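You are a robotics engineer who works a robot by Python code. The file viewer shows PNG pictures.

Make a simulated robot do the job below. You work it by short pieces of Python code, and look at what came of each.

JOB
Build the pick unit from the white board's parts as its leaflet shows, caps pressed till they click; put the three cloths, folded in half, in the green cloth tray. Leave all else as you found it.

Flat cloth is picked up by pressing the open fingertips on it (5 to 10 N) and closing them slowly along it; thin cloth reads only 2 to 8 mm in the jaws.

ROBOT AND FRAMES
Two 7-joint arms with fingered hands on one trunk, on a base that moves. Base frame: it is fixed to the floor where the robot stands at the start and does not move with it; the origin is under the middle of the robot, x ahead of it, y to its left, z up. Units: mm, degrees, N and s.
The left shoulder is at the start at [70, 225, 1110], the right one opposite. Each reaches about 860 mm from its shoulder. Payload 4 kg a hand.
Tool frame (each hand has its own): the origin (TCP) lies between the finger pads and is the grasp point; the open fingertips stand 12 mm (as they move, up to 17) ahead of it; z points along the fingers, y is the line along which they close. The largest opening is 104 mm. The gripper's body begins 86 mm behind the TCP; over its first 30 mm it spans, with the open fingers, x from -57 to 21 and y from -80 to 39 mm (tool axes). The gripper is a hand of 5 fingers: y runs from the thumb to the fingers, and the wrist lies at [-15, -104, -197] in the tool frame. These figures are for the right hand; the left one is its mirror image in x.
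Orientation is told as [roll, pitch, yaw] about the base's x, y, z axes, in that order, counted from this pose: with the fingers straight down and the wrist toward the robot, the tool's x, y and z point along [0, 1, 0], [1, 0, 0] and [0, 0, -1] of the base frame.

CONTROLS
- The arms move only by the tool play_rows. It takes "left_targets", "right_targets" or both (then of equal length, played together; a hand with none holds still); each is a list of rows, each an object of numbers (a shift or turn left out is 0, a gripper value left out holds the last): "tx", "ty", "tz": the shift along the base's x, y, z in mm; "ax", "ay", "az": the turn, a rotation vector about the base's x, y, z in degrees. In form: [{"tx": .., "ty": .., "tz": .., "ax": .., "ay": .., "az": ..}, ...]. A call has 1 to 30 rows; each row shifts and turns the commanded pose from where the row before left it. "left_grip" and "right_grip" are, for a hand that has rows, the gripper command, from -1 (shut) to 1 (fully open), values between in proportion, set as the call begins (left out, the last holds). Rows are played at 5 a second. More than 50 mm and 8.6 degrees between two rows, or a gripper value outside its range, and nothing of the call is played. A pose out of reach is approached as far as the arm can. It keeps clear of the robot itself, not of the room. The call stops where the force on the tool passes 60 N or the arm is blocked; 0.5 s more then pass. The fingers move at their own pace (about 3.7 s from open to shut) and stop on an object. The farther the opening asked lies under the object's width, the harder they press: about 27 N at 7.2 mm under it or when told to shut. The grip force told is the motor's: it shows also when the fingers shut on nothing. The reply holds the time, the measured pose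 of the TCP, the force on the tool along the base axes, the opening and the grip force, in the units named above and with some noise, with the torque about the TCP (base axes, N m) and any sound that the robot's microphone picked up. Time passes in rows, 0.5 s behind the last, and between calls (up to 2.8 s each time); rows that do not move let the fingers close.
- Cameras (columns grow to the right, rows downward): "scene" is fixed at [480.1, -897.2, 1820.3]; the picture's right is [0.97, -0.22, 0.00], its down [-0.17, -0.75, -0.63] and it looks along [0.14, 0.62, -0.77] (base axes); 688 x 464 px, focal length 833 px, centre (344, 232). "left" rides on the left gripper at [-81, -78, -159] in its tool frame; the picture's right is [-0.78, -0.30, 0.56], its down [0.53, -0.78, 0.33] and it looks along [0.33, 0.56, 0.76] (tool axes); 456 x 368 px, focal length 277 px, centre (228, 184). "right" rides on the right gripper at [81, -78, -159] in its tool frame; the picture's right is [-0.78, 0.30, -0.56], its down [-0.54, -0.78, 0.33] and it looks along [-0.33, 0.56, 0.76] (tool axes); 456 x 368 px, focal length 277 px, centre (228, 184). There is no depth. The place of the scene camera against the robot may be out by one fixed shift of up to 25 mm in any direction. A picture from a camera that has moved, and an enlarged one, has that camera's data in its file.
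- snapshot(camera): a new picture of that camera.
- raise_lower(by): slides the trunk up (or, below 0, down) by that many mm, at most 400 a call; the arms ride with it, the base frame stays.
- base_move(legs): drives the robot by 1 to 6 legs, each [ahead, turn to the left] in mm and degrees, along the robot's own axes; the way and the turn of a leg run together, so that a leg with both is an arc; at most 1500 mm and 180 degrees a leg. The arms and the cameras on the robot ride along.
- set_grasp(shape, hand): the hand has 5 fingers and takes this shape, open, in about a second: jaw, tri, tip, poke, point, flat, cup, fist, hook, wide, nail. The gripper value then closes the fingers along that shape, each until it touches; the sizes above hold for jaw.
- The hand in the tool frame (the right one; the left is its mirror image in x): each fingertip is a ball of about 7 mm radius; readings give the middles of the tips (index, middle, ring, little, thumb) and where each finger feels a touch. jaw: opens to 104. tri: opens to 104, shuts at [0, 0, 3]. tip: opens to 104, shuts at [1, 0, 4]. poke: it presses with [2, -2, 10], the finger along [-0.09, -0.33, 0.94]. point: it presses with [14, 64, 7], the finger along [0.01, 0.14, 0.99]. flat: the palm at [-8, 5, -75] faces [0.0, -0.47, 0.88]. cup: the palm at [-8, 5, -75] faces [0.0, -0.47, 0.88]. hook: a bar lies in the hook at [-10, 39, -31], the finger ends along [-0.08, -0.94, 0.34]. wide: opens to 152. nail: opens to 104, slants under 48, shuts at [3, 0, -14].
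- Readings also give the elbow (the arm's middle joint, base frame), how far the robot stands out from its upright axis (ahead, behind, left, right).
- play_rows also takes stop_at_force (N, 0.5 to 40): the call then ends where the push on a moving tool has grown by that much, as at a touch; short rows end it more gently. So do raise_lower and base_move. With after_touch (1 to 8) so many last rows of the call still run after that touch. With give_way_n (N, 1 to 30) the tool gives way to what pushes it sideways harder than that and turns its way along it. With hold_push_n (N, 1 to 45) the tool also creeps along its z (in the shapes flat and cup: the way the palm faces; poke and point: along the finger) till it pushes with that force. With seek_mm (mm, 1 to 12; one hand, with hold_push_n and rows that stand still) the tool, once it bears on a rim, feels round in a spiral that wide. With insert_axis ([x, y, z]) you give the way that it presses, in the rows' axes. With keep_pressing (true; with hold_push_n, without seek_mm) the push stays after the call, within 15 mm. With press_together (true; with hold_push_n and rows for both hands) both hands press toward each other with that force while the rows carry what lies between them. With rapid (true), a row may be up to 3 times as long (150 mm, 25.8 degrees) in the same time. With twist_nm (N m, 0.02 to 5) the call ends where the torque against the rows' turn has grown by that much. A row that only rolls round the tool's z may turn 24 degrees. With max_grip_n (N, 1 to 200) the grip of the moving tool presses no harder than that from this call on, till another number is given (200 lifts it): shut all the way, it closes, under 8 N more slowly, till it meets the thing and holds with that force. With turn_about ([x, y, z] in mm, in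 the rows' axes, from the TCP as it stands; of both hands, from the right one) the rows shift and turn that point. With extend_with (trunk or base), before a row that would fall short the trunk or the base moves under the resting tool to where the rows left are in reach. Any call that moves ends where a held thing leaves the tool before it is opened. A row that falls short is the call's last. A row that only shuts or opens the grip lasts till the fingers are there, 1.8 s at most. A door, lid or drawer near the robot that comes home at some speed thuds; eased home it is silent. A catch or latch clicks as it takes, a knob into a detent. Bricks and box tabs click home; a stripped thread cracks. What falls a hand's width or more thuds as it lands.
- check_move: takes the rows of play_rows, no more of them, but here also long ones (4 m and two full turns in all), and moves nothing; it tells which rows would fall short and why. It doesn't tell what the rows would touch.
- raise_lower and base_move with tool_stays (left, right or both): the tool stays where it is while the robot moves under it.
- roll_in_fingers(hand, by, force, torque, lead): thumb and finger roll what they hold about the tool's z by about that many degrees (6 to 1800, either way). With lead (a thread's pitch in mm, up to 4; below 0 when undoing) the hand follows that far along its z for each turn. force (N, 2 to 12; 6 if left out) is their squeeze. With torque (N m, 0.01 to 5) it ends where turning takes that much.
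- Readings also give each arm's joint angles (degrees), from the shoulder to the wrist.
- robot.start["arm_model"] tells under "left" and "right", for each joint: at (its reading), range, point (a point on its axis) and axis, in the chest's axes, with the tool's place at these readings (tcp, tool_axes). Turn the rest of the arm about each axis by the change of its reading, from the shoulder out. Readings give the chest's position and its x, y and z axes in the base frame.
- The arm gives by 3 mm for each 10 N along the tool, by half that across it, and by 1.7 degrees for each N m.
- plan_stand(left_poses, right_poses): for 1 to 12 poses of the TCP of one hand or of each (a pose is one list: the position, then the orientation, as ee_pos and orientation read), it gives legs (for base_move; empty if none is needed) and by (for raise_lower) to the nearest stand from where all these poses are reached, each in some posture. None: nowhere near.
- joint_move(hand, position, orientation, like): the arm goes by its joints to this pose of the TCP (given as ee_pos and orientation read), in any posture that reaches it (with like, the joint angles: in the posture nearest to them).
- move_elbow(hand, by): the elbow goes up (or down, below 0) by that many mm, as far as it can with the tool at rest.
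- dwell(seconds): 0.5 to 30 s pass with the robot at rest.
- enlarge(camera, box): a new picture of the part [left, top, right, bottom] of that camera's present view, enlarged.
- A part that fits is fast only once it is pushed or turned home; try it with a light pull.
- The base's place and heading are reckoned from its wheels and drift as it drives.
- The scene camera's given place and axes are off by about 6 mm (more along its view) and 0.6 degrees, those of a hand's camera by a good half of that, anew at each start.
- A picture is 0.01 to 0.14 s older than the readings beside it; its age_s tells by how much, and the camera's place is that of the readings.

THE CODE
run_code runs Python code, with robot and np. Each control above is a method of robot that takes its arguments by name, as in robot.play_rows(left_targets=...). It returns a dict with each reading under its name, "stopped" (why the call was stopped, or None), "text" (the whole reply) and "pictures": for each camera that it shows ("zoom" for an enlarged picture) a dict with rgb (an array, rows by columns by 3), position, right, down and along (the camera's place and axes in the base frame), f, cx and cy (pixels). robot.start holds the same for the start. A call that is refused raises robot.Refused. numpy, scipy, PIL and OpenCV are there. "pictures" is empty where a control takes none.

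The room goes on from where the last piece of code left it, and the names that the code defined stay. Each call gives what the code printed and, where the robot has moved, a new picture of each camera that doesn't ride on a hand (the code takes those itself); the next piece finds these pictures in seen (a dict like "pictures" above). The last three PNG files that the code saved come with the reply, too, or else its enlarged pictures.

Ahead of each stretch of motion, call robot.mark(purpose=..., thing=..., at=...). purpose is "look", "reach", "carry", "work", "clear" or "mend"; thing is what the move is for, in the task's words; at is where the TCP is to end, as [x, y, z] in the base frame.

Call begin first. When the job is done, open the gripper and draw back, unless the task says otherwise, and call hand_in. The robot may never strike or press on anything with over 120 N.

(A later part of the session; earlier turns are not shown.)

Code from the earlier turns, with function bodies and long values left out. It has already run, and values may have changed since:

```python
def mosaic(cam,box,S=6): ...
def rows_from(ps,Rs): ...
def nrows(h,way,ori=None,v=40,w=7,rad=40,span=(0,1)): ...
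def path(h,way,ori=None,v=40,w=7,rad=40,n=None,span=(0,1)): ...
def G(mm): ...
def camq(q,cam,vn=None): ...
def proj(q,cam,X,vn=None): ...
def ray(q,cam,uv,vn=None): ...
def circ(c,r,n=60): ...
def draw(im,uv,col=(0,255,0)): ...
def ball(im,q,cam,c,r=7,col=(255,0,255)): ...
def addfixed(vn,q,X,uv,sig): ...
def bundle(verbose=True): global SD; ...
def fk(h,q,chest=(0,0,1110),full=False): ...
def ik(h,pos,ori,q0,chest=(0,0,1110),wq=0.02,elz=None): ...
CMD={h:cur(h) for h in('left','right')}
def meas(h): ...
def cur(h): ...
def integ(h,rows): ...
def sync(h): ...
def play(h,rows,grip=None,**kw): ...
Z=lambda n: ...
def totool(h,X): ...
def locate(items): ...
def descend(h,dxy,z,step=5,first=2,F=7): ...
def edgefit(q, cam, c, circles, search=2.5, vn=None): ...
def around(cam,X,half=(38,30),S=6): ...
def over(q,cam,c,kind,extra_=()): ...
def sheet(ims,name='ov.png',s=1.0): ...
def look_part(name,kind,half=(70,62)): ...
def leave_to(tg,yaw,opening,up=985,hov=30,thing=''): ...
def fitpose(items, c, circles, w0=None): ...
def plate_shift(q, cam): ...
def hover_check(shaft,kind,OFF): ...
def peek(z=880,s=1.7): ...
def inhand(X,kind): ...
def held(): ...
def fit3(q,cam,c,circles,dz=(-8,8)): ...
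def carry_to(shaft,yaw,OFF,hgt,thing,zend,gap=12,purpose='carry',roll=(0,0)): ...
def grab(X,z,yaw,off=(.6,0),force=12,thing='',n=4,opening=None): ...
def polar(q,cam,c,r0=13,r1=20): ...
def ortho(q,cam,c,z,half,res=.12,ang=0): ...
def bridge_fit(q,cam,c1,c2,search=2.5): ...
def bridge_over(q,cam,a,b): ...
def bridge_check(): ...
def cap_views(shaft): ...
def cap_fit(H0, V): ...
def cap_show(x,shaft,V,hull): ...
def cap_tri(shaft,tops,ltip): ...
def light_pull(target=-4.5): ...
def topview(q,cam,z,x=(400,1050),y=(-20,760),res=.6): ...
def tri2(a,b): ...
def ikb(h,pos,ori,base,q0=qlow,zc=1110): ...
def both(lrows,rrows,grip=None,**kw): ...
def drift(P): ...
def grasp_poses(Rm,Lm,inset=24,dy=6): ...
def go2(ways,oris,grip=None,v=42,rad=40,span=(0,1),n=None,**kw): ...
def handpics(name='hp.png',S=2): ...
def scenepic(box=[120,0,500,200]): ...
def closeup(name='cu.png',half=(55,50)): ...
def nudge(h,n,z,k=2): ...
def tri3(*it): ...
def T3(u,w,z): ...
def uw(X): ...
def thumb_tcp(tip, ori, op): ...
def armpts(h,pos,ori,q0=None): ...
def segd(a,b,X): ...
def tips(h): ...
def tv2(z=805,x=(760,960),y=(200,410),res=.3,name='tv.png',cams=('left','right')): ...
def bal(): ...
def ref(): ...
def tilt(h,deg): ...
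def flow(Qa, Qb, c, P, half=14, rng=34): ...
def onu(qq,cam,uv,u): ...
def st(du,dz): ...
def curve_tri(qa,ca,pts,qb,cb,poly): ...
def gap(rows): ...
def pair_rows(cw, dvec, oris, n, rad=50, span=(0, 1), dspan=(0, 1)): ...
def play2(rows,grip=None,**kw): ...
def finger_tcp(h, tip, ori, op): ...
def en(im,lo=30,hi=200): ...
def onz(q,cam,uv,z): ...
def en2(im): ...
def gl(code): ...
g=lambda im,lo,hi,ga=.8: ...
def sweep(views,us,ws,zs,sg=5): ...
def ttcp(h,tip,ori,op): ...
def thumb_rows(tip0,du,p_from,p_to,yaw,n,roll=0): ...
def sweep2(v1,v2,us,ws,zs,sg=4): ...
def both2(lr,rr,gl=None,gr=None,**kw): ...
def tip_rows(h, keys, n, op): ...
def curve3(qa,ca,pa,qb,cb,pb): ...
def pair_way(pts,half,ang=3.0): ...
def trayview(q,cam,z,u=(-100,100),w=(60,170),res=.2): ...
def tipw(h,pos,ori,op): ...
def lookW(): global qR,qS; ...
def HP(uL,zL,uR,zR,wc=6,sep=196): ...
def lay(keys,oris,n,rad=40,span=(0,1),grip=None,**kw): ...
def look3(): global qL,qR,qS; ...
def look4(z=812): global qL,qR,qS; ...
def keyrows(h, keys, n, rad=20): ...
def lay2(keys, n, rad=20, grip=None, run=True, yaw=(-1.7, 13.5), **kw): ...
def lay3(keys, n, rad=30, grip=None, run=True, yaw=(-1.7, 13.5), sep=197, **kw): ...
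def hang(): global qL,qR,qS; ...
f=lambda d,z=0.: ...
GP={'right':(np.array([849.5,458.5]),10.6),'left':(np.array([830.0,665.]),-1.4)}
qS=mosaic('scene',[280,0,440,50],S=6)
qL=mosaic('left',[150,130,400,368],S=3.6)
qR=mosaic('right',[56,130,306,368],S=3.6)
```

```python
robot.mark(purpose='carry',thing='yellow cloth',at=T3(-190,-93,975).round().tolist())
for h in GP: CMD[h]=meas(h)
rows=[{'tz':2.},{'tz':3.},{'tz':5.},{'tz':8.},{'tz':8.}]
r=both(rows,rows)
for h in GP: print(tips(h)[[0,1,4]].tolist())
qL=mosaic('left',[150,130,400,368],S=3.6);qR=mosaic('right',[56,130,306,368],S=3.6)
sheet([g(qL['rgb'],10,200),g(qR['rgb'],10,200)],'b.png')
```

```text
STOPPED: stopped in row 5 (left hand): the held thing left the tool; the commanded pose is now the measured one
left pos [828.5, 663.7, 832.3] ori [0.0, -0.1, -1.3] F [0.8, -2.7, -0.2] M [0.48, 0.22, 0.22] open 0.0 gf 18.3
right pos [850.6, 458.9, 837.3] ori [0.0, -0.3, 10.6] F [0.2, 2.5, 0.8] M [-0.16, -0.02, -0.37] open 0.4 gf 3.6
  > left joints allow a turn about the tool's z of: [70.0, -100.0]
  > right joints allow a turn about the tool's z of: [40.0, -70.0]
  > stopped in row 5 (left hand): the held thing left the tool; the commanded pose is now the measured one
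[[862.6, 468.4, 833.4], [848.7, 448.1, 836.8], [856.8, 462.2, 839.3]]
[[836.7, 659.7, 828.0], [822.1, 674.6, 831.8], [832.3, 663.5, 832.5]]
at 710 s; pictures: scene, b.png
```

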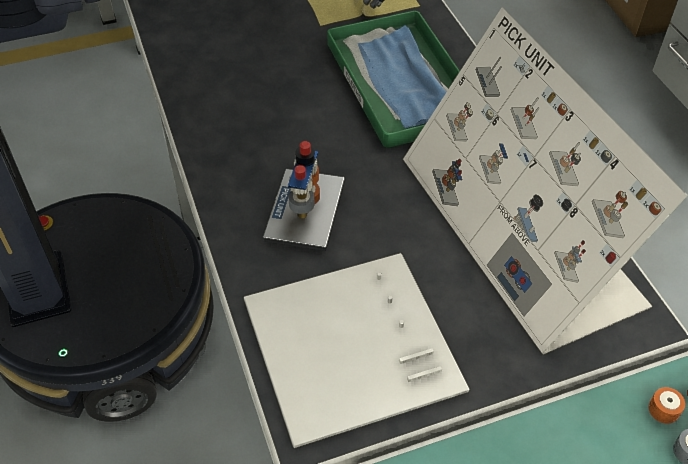

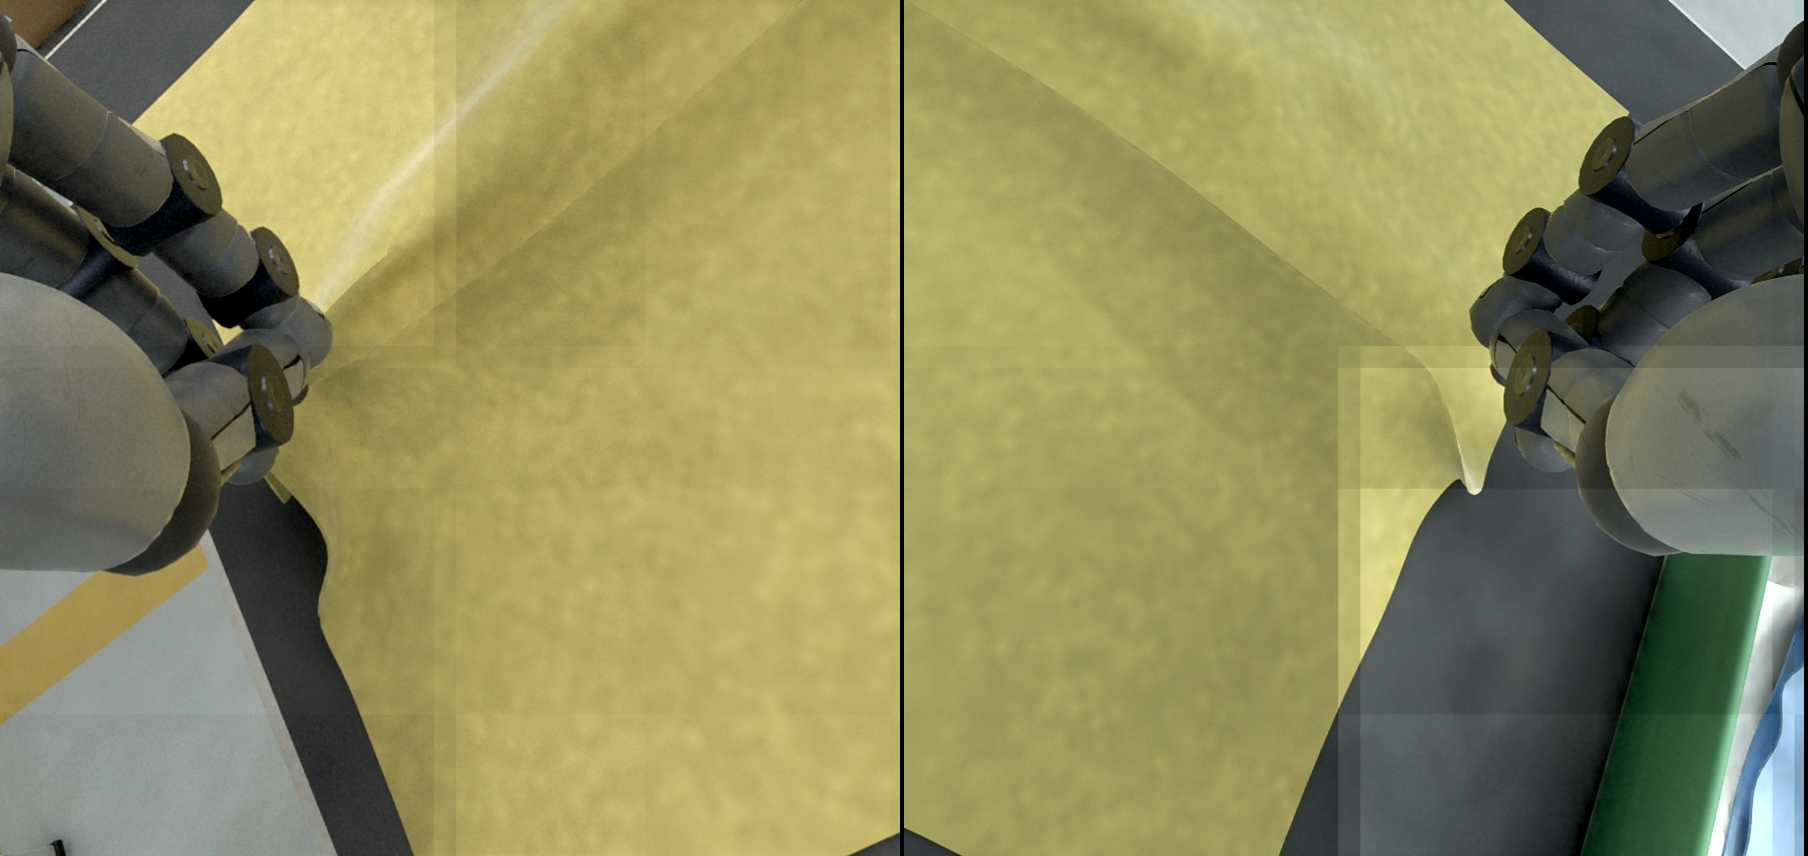

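```python
a=mosaic('left',[190,190,290,300],S=8);qS=mosaic('scene',[280,0,440,50],S=6)
sheet([g(a['rgb'],10,200),g(qS['rgb'],10,200)],'b.png')
qL=mosaic('left',[0,0,456,368],S=3);qR=mosaic('right',[0,0,456,368],S=3)
sheet([g(topview(q,c,803.7,x=(690,1000),y=(410,720),res=.35),30,200) for q,c in((qL,'left'),(qR,'right'))],'a.png')
sheet([g(topview(q,c,822,x=(790,920),y=(410,720),res=.35),60,190) for q,c in((qL,'left'),(qR,'right'))],'c.png')
```

```text
at 710 s; pictures: b.png, a.png, c.png
```

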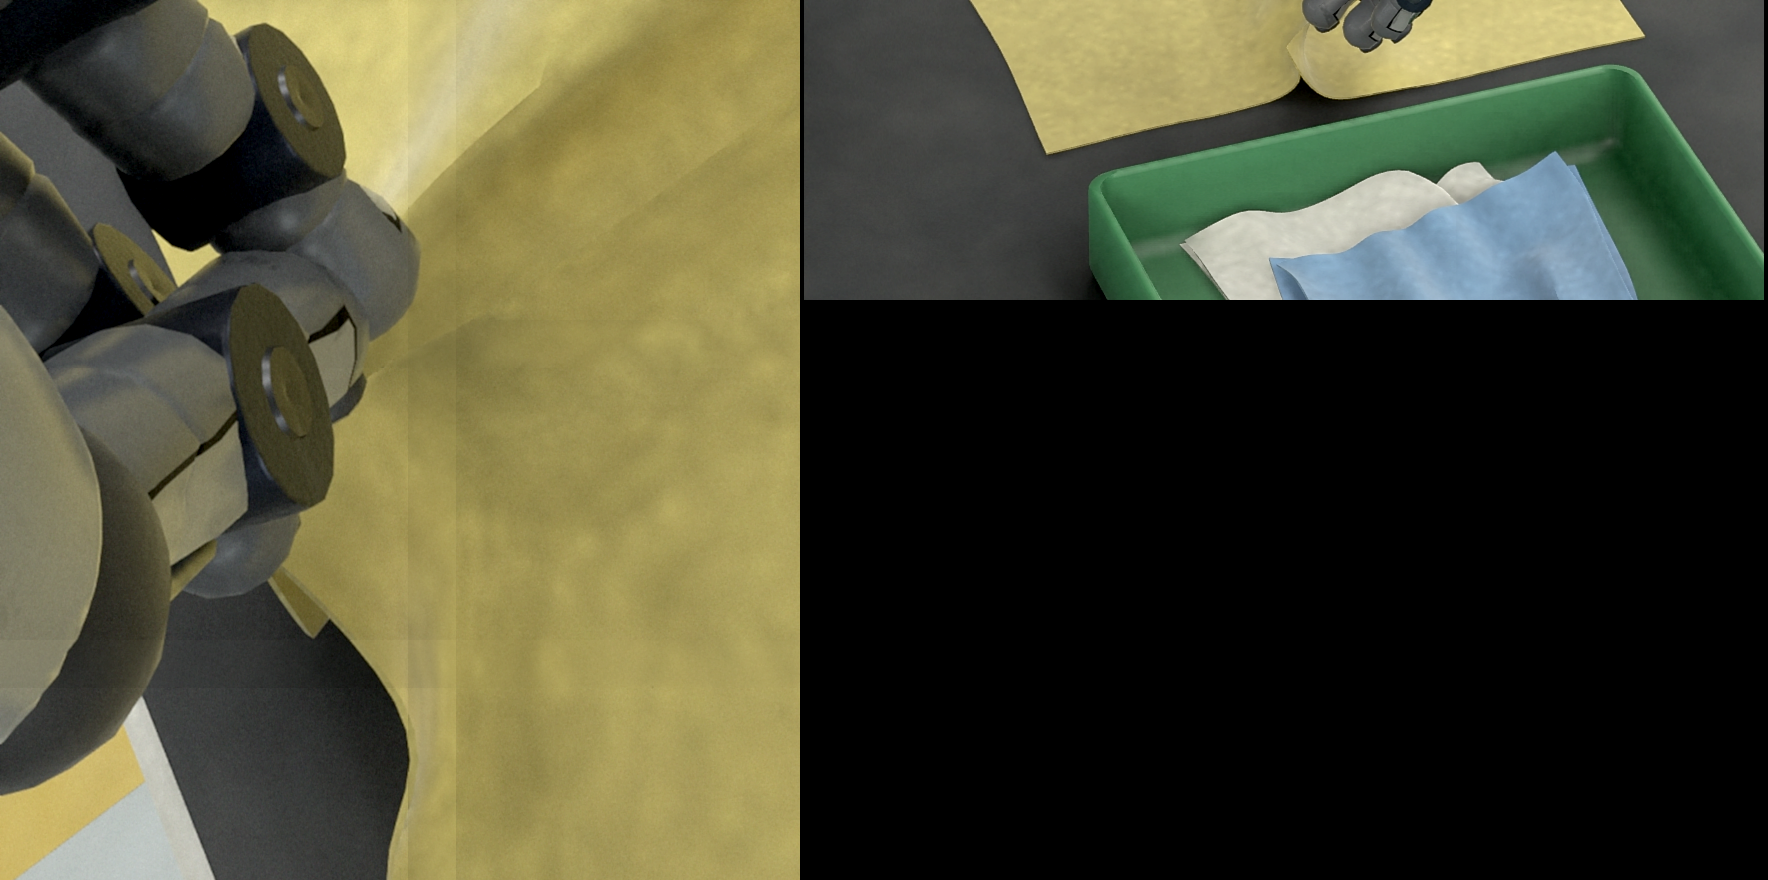

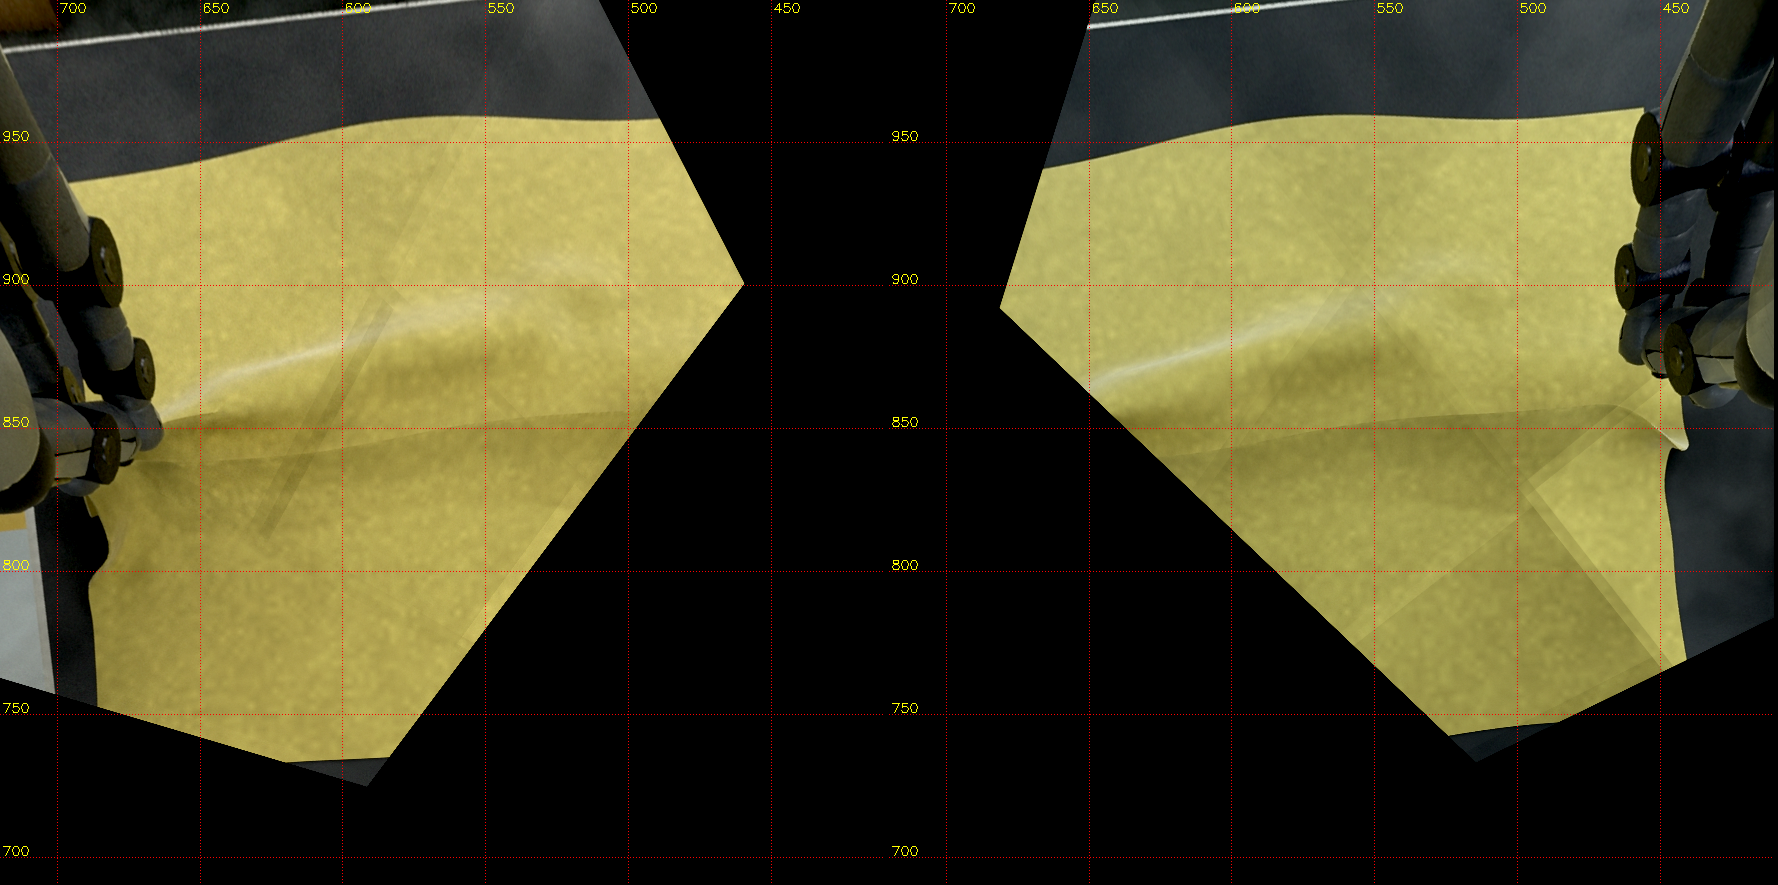

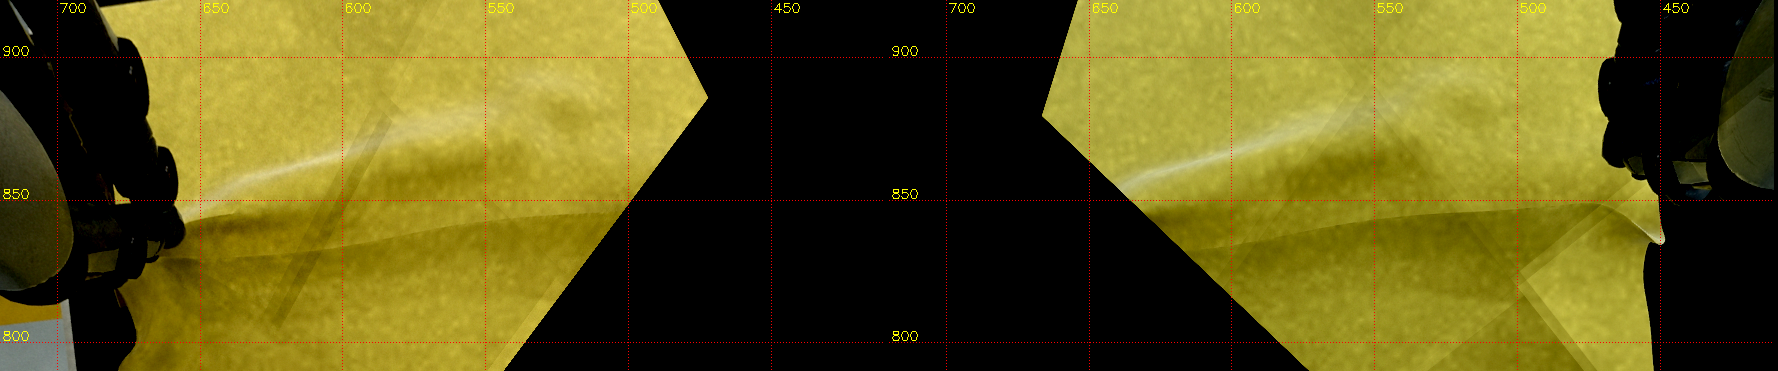

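```python
robot.mark(purpose='mend',thing='yellow cloth',at=[850,470,812])
GP={'right':(np.array([850.,470.]),12.6),'left':(np.array([829.,664.5]),-3.4)}
for h in GP: CMD[h]=meas(h)
rows={'left':path('left',[np.r_[GP['left'][0],830]],[0,.3,GP['left'][1]],n=6),'right':Z(2)+path('right',[np.r_[GP['right'][0],834]],[0,0,GP['right'][1]],n=4)}
play2(rows,G(30))
qL=mosaic('left',[0,0,456,368],S=3);qR=mosaic('right',[0,0,456,368],S=3)
sheet([g(topview(q,c,803.7,x=(690,1000),y=(410,720),res=.35),30,200) for q,c in((qL,'left'),(qR,'right'))],'a.png')
sheet([g(topview(q,c,822,x=(790,920),y=(410,720),res=.35),60,190) for q,c in((qL,'left'),(qR,'right'))],'c.png')
sheet([g(qL['rgb'][350:,400:1200],10,200),g(qR['rgb'][350:,168:968],10,200)],'b.png')
for h in GP: print(tips(h)[[0,1,4]].tolist())
```

```text
left pos [828.8, 664.4, 830.2] ori [0.0, 0.5, -3.2] F [0.3, -1.2, 0.1] M [0.12, 0.1, 0.22] open 28.9 gf 0.0
right pos [849.7, 470.0, 833.9] ori [0.1, -0.2, 12.6] F [-0.1, 1.9, 0.8] M [-0.15, -0.1, -0.17] open 27.7 gf 0.1
  > left joints allow a turn about the tool's z of: [60.0, -100.0]
  > right joints allow a turn about the tool's z of: [40.0, -60.0]
[[870.0, 481.0, 830.6], [873.6, 464.2, 829.9], [827.7, 465.4, 830.8]]
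[[850.2, 657.0, 825.8], [852.0, 674.0, 826.2], [805.5, 666.4, 827.1]]
at 712 s; pictures: scene, a.png, c.png, b.png
```

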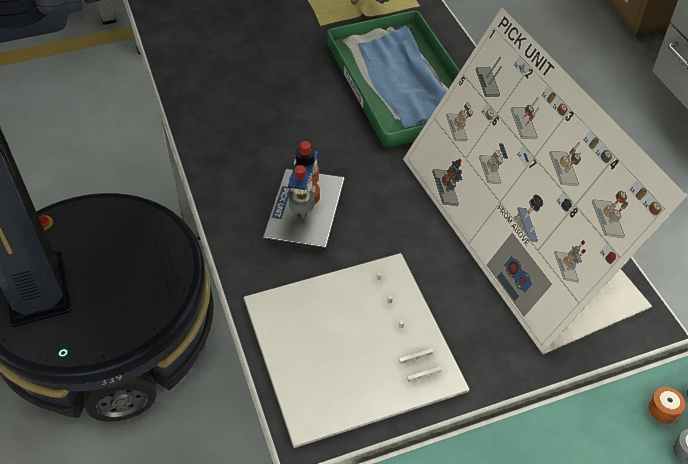

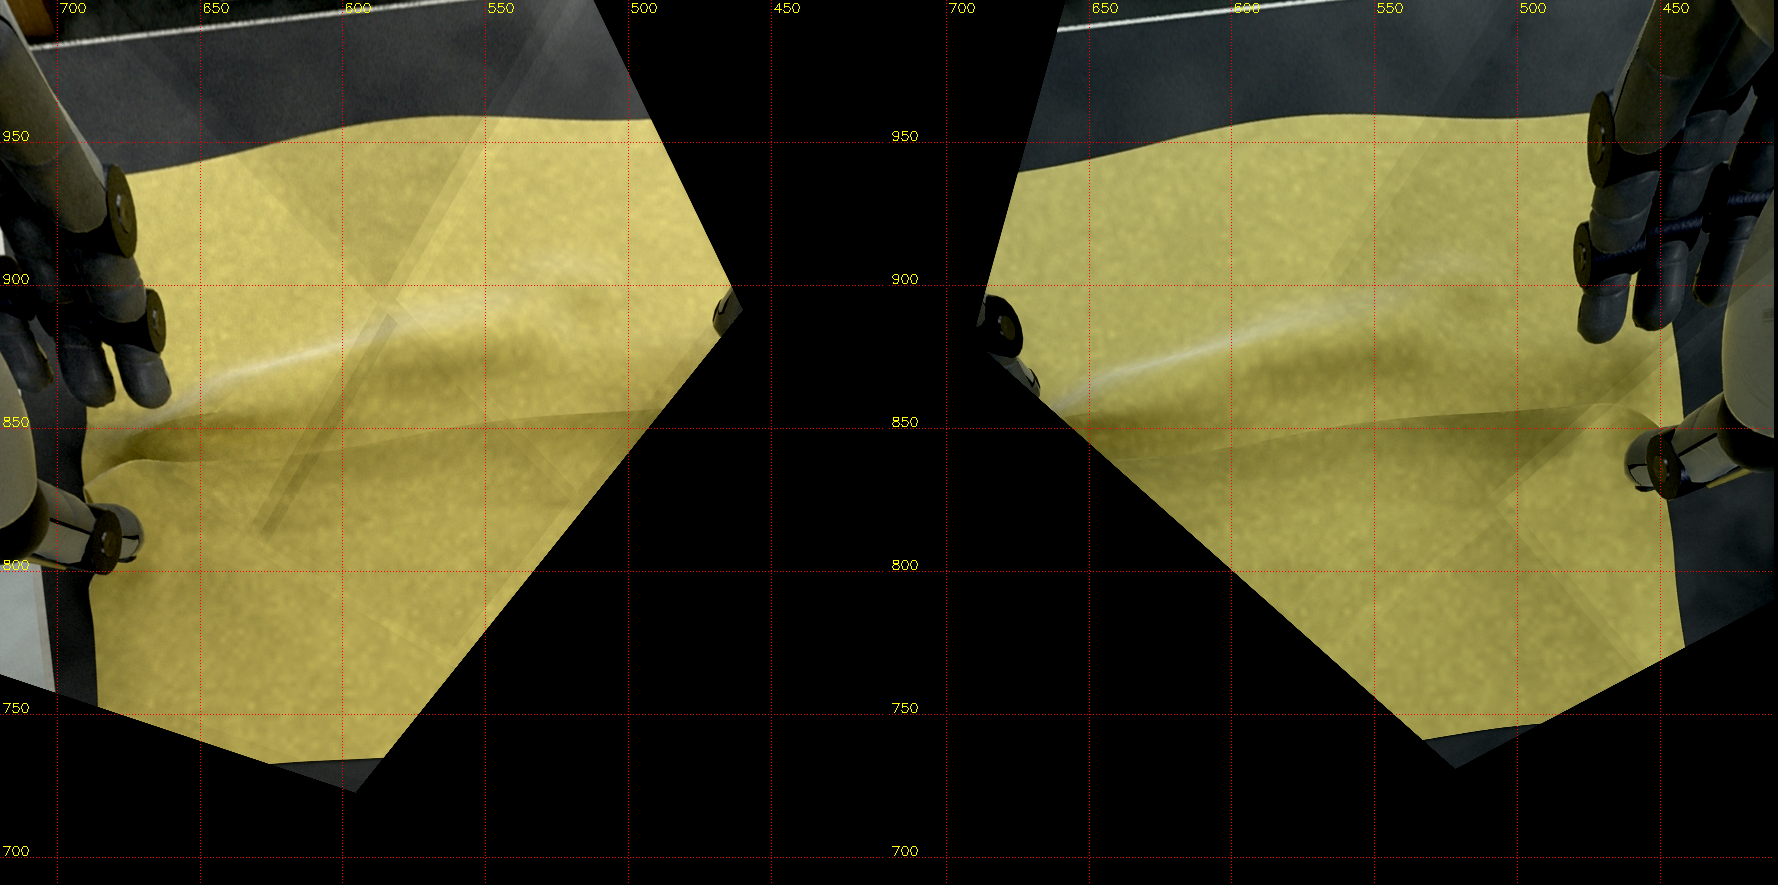

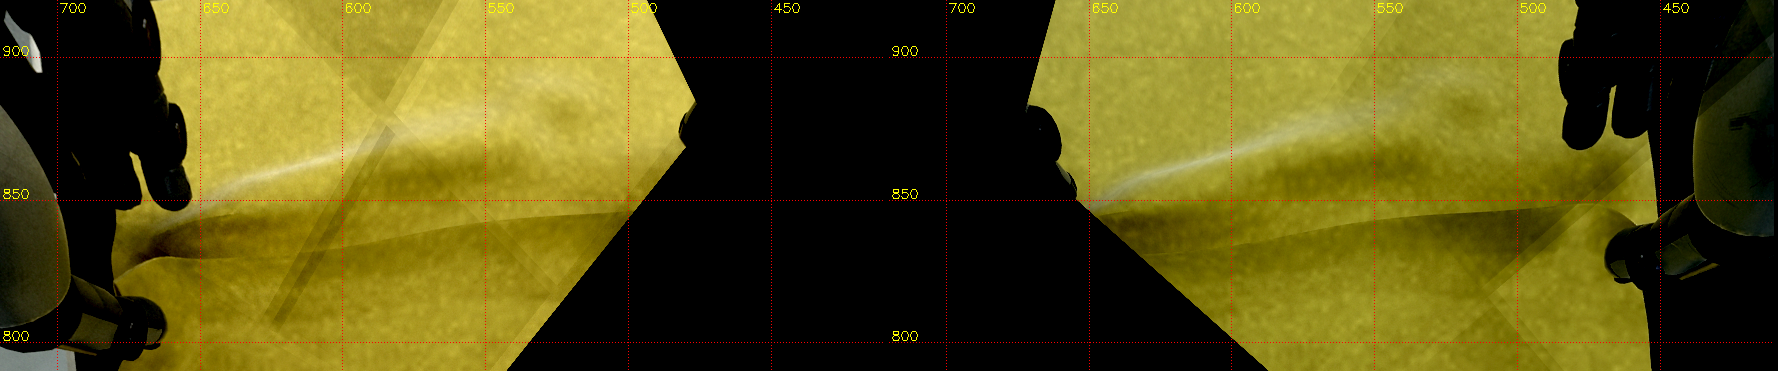

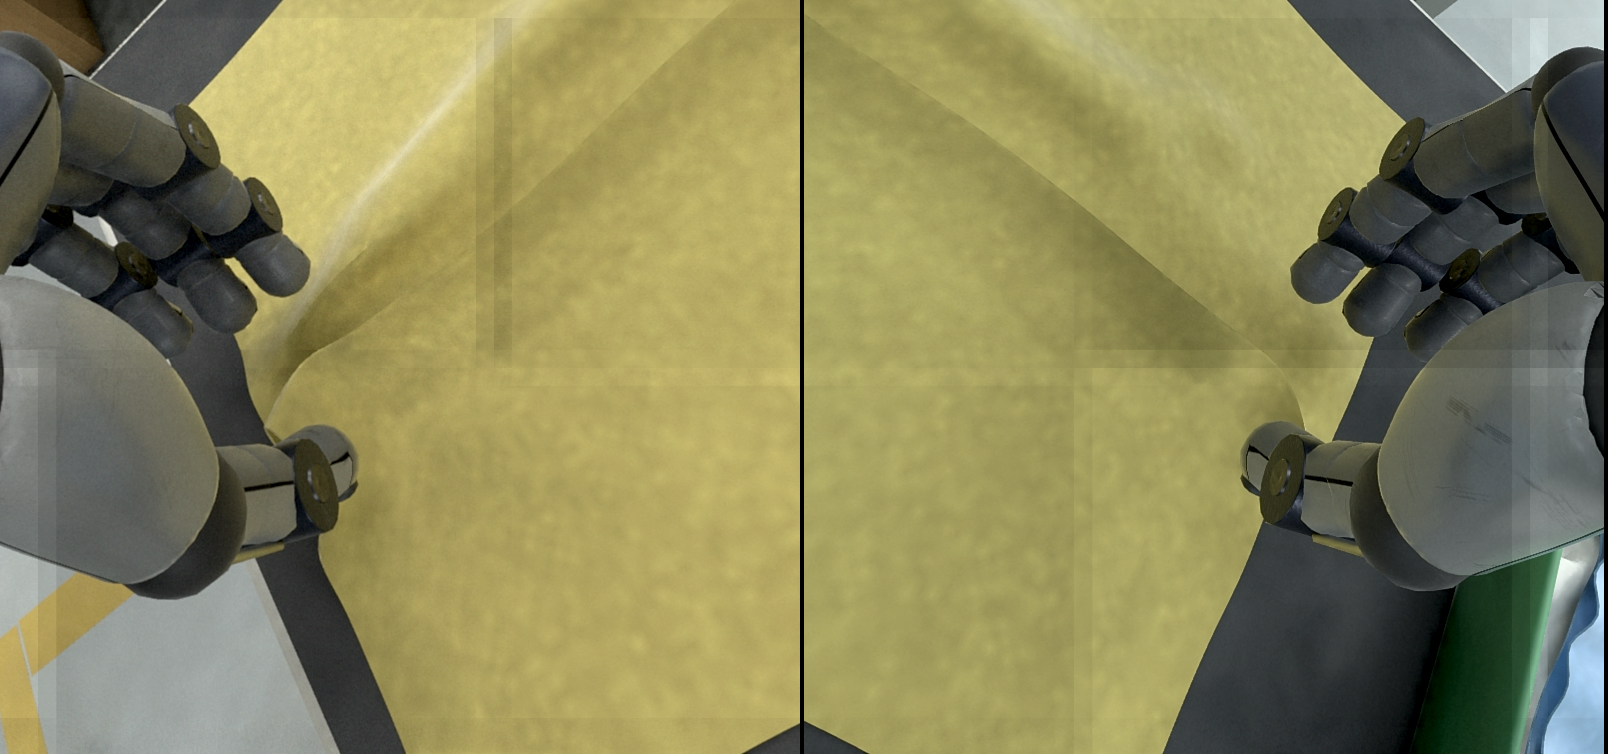

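```python
GP={'right':(np.array([850.,470.5]),12.6),'left':(np.array([831.5,664.]),-3.4)}
rows={h:path(h,[np.r_[GP[h][0],822],np.r_[GP[h][0],814.5]],[0,.2 if h=='left' else -.1,GP[h][1]],n=4,rad=4) for h in GP}
play2(rows)
robot.mark(purpose='work',thing='yellow cloth',at=[850,470,812])
r=both(Z(5),Z(5),hold_push_n=6)
rows={h:[dict(tz=-.05) for _ in range(6)] for h in GP}
r=both(rows['left'],rows['right'],-1,max_grip_n=18)
for h in GP: print(tips(h)[[0,1,4]].tolist())
qL=mosaic('left',[150,130,400,368],S=3.6);qR=mosaic('right',[56,130,306,368],S=3.6)
sheet([g(qL['rgb'],10,200),g(qR['rgb'],10,200)],'b.png')
```

```text
left pos [831.4, 664.4, 814.7] ori [0.0, 0.0, -3.7] F [0.6, -0.5, 0.4] M [0.09, 0.21, 0.19] open 28.9 gf 0.0
right pos [850.4, 470.4, 814.8] ori [0.1, -0.2, 12.6] F [-0.3, 0.4, 0.6] M [-0.02, 0.03, 0.07] open 27.7 gf 0.1
  > left joints allow a turn about the tool's z of: [60.0, -100.0]
  > right joints allow a turn about the tool's z of: [40.0, -30.0]
left pos [831.9, 664.0, 812.3] ori [-0.1, -0.4, -3.7] F [1.7, -0.5, 4.7] M [0.2, 0.21, 0.26] open 31.9 gf 3.6
right pos [850.7, 470.8, 812.0] ori [-0.1, -0.1, 12.6] F [0.2, 0.9, 5.7] M [-0.29, 0.11, 0.02] open 31.9 gf 9.3
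  > left_mean force: [1.38, -0.71, 4.11]
  > right_mean force: [0.09, 0.64, 4.01]
  > left joints allow a turn about the tool's z of: [60.0, -100.0]
  > right joints allow a turn about the tool's z of: [40.0, -30.0]
left pos [831.5, 664.7, 811.8] ori [-0.1, -0.2, -3.6] F [1.5, -0.5, 5.6] M [0.35, 0.28, 0.24] open 4.6 gf 18.3
right pos [850.4, 471.0, 811.8] ori [0.0, -0.2, 12.6] F [0.5, 2.7, 4.8] M [-0.34, -0.06, -0.26] open 9.1 gf 18.2
  > left joints allow a turn about the tool's z of: [60.0, -100.0]
  > right joints allow a turn about the tool's z of: [40.0, -30.0]
[[859.3, 479.4, 808.8], [863.1, 462.4, 809.5], [847.2, 472.9, 813.4]]
[[838.9, 658.6, 808.1], [838.4, 674.9, 808.6], [831.7, 664.1, 813.5]]
at 717 s; pictures: scene, b.png
```

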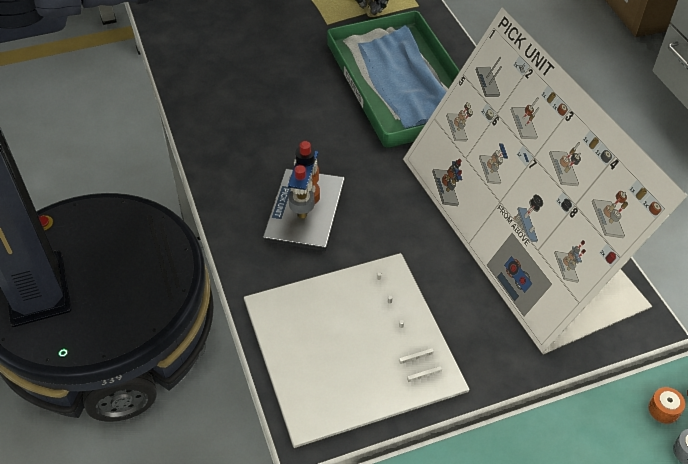

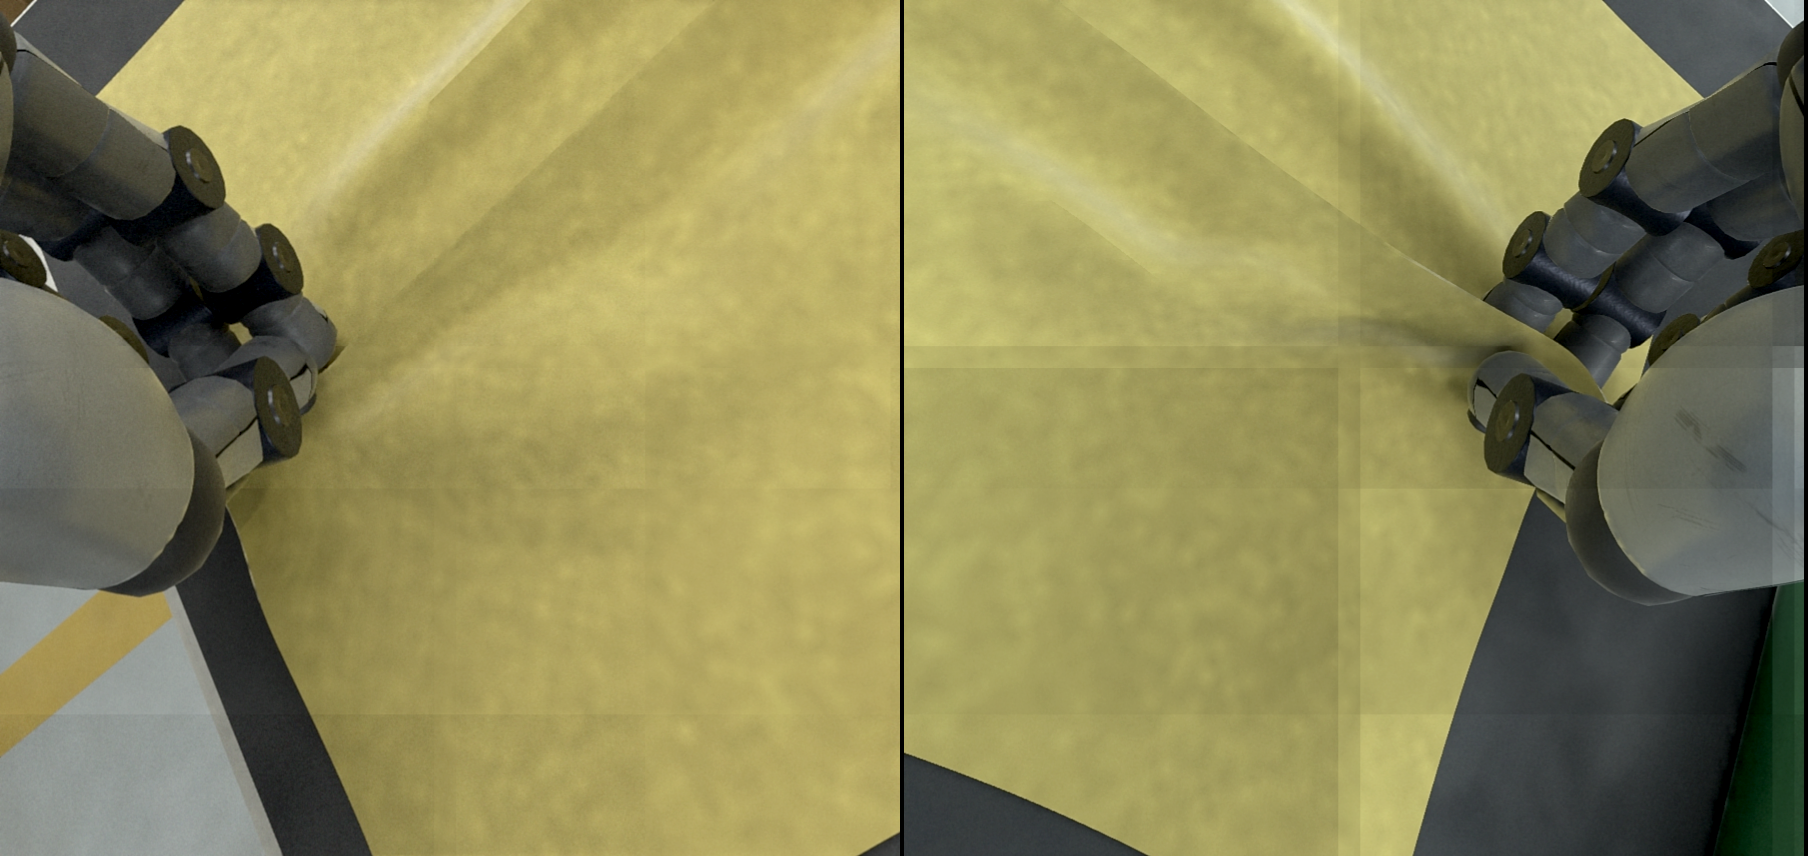

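```python
import inspect
for h in ('left','right'): CMD[h]=meas(h)
robot.mark(purpose="carry",thing="yellow cloth",at=[841,568,838])
rows=[{"tz":v} for v in (2,3,5,8,8)]
r=both(rows,rows,None)
print(r['text'] if isinstance(r,dict) else r)
handpics()
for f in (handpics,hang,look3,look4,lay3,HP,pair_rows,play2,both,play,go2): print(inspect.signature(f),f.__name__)
```

```text
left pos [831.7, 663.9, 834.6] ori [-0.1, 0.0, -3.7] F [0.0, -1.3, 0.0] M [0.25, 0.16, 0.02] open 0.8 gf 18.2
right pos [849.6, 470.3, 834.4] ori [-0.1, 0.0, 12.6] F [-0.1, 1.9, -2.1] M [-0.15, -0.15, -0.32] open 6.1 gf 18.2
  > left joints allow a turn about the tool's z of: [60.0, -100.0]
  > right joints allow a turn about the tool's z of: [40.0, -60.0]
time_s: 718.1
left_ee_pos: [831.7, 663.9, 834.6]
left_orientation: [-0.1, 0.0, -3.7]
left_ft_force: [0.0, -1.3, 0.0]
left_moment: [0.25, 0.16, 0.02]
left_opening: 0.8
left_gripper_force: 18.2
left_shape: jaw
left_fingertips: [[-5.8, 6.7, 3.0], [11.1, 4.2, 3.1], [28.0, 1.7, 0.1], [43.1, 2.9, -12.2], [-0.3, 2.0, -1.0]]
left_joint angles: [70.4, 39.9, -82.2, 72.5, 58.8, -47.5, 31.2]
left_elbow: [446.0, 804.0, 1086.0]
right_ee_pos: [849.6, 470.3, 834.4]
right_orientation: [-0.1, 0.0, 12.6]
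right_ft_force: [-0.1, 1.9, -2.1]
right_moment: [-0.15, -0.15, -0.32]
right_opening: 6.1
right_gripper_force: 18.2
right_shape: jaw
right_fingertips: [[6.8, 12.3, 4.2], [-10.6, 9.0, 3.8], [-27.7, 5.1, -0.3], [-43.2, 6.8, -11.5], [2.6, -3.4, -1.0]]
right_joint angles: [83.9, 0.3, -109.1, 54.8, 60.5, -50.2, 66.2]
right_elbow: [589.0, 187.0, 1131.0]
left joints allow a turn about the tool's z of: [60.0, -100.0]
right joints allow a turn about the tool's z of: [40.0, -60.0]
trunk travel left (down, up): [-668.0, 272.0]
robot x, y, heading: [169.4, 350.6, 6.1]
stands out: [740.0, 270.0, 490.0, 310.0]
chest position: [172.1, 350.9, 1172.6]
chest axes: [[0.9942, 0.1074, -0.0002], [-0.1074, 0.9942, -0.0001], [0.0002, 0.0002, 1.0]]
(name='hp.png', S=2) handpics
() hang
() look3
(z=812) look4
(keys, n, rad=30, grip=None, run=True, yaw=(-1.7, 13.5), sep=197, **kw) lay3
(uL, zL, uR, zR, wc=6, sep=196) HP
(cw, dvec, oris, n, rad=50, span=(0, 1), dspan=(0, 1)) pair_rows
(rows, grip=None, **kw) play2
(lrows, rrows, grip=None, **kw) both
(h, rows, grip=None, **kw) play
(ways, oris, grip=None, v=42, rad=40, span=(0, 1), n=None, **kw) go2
at 719 s; pictures: scene, hp.png
```

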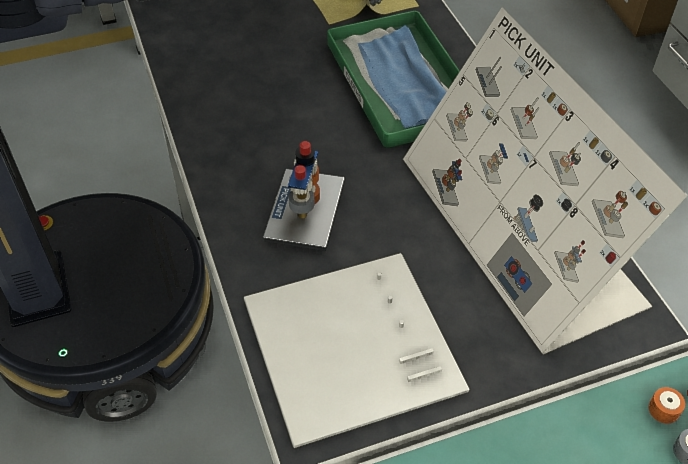

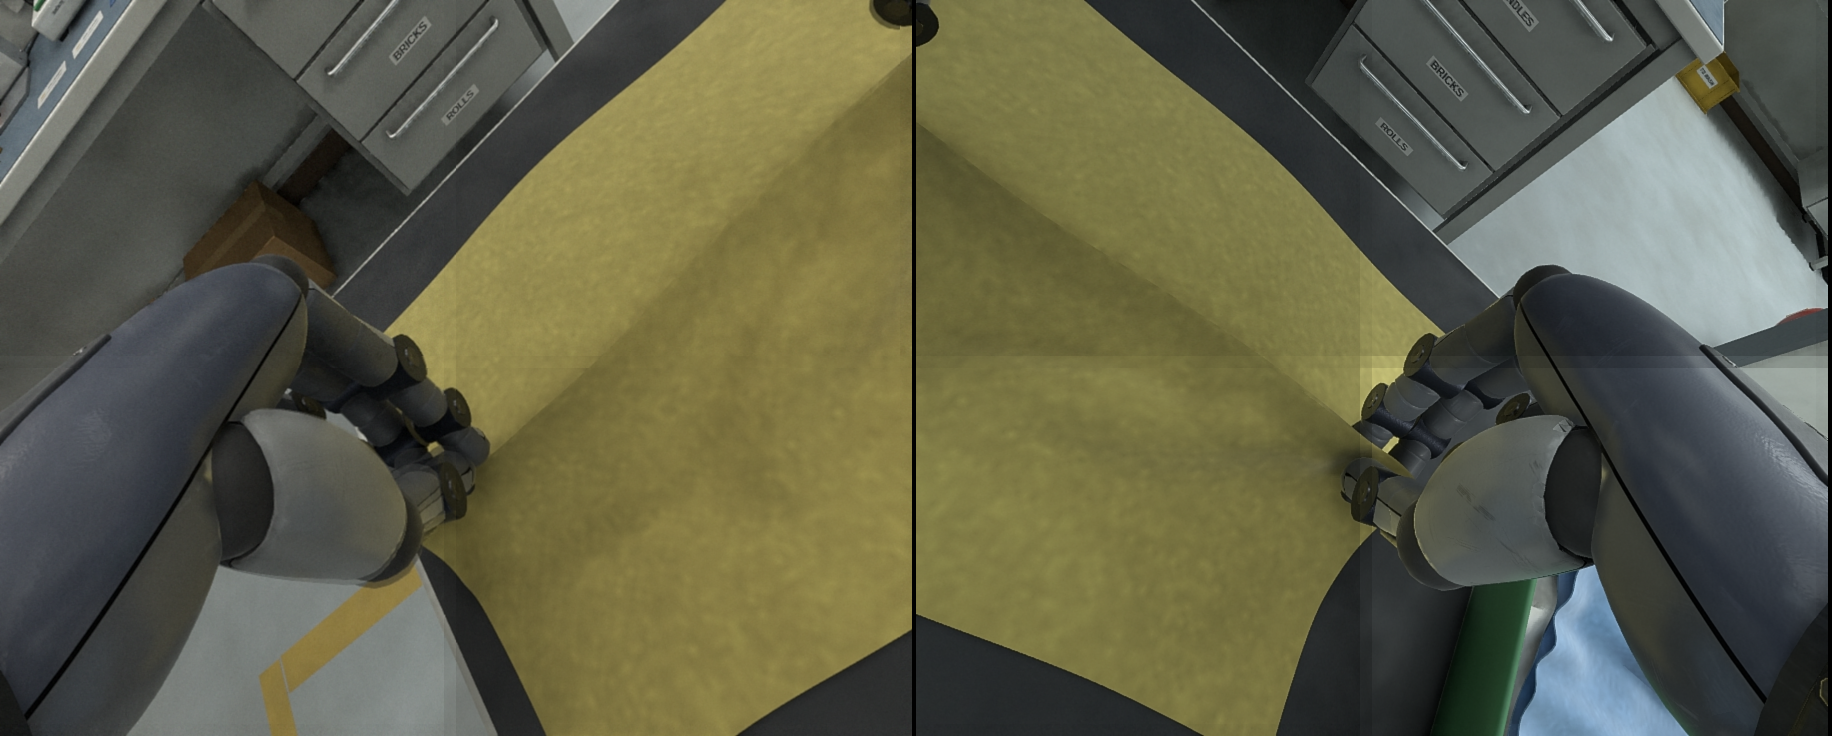

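```python
a=robot.enlarge(camera='left',box=[190,190,290,290])['pictures']['zoom']
b=robot.enlarge(camera='right',box=[166,190,266,290])['pictures']['zoom']
from PIL import Image
ims=[a['rgb'],b['rgb']]
print([i.shape for i in ims])
import cv2
ims=[cv2.resize(np.asarray(i),(800,800),interpolation=cv2.INTER_CUBIC) for i in ims]
Image.fromarray(np.hstack(ims).astype(np.uint8)).save('z.png')
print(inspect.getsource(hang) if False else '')
```

```text
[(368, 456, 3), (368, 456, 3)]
at 719 s; pictures: z.png
```

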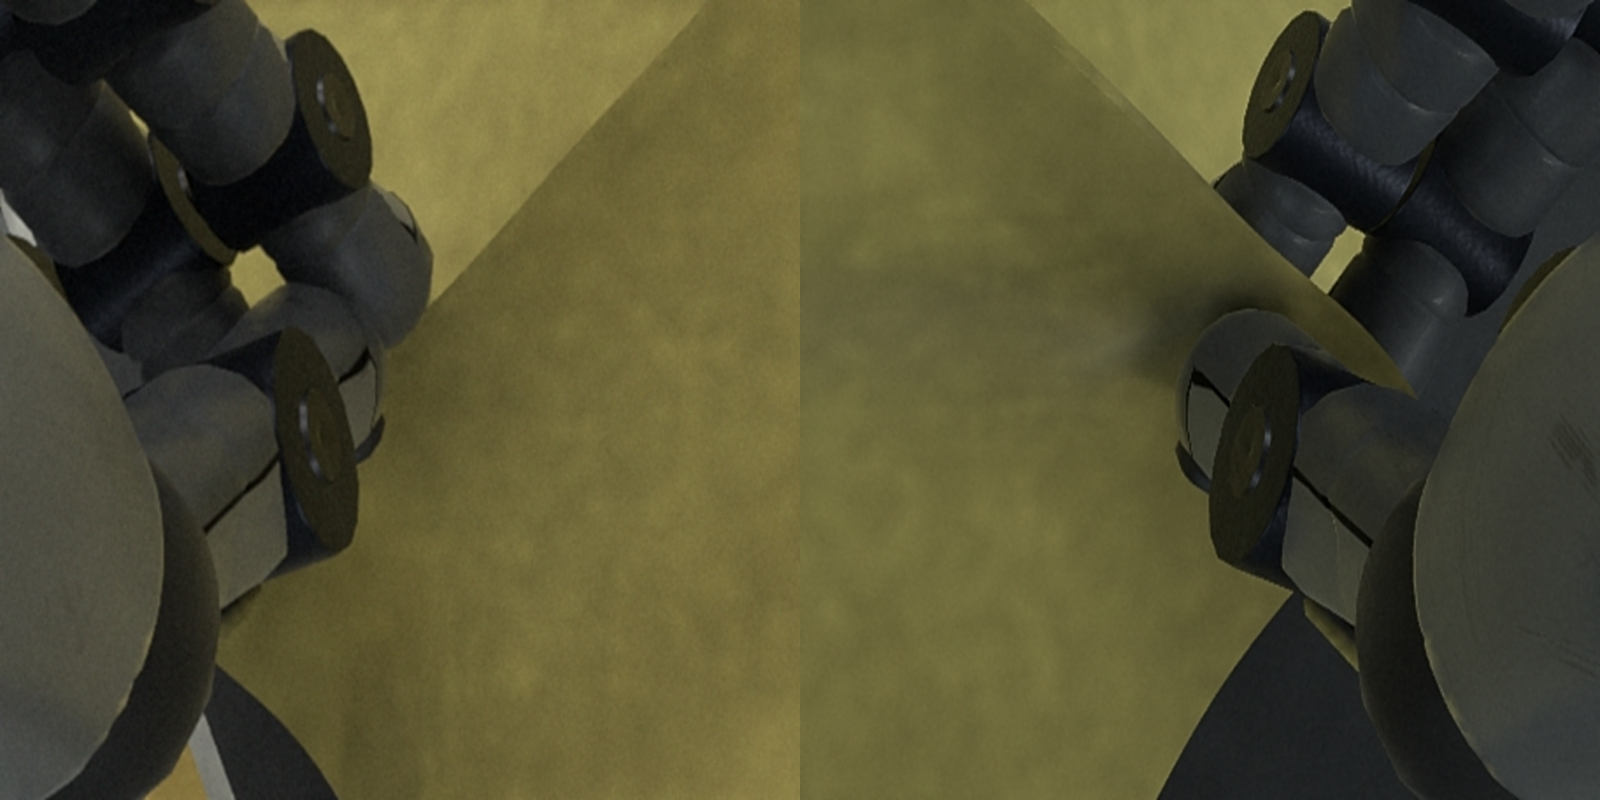

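```python
qL=robot.snapshot(camera='left')['pictures']['left']; qR=robot.snapshot(camera='right')['pictures']['right']
def ray(q,u,v):
    d=np.array(q['along'])+np.array(q['right'])*(u-q['cx'])/q['f']+np.array(q['down'])*(v-q['cy'])/q['f']
    return np.array(q['position'],float),d
def online(q,u,v,p0,p1):
    o,d=ray(q,u,v); t=np.array(p1,float)-np.array(p0,float); n=np.array([t[1],-t[0],0]); 
    s=n@(np.r_[p0,0]-o)/(n@d); return o+s*d
for uv in [(245,229),(262,213),(300,178),(350,127),(400,82),(455,29)]:
    print('L',uv,online(qL,*uv,(848,470),(830,660)).round(1))
for uv in [(0,62),(50,97),(100,131),(150,162),(200,198),(242,237)]:
    print('R',uv,online(qR,*uv,(848,470),(830,660)).round(1))
print(tips('left').round(1)); print(tips('right').round(1))
print(qL['position'],qR['position'])
look3()
```

```text
L (245, 229) [830.7 652.6 833.8]
L (262, 213) [832.3 636.2 835.7]
L (300, 178) [835.4 603.  838.8]
L (350, 127) [839.1 563.7 846.6]
L (400, 82) [842.2 531.3 848.6]
L (455, 29) [845.2 500.1 853.1]
R (0, 62) [832.6 632.4 833.7]
R (50, 97) [835.4 603.  837.5]
R (100, 131) [838.3 571.9 842.5]
R (150, 162) [841.4 540.  850.4]
R (200, 198) [844.7 504.5 854.3]
R (242, 237) [848.4 465.5 849.6]
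[[838.  657.7 831.6]
 [836.6 674.7 831.5]
 [835.2 691.7 834.5]
 [837.4 706.7 846.7]
 [833.7 663.5 835.6]]
[[860.1 479.6 830.2]
 [860.7 461.9 830.6]
 [860.6 444.4 834.7]
 [865.7 429.6 846. ]
 [845.7 472.1 835.4]]
[749.5 588.2 992.7] [755.4 533.  993.4]
at 719 s; pictures: b.png, c.png
```

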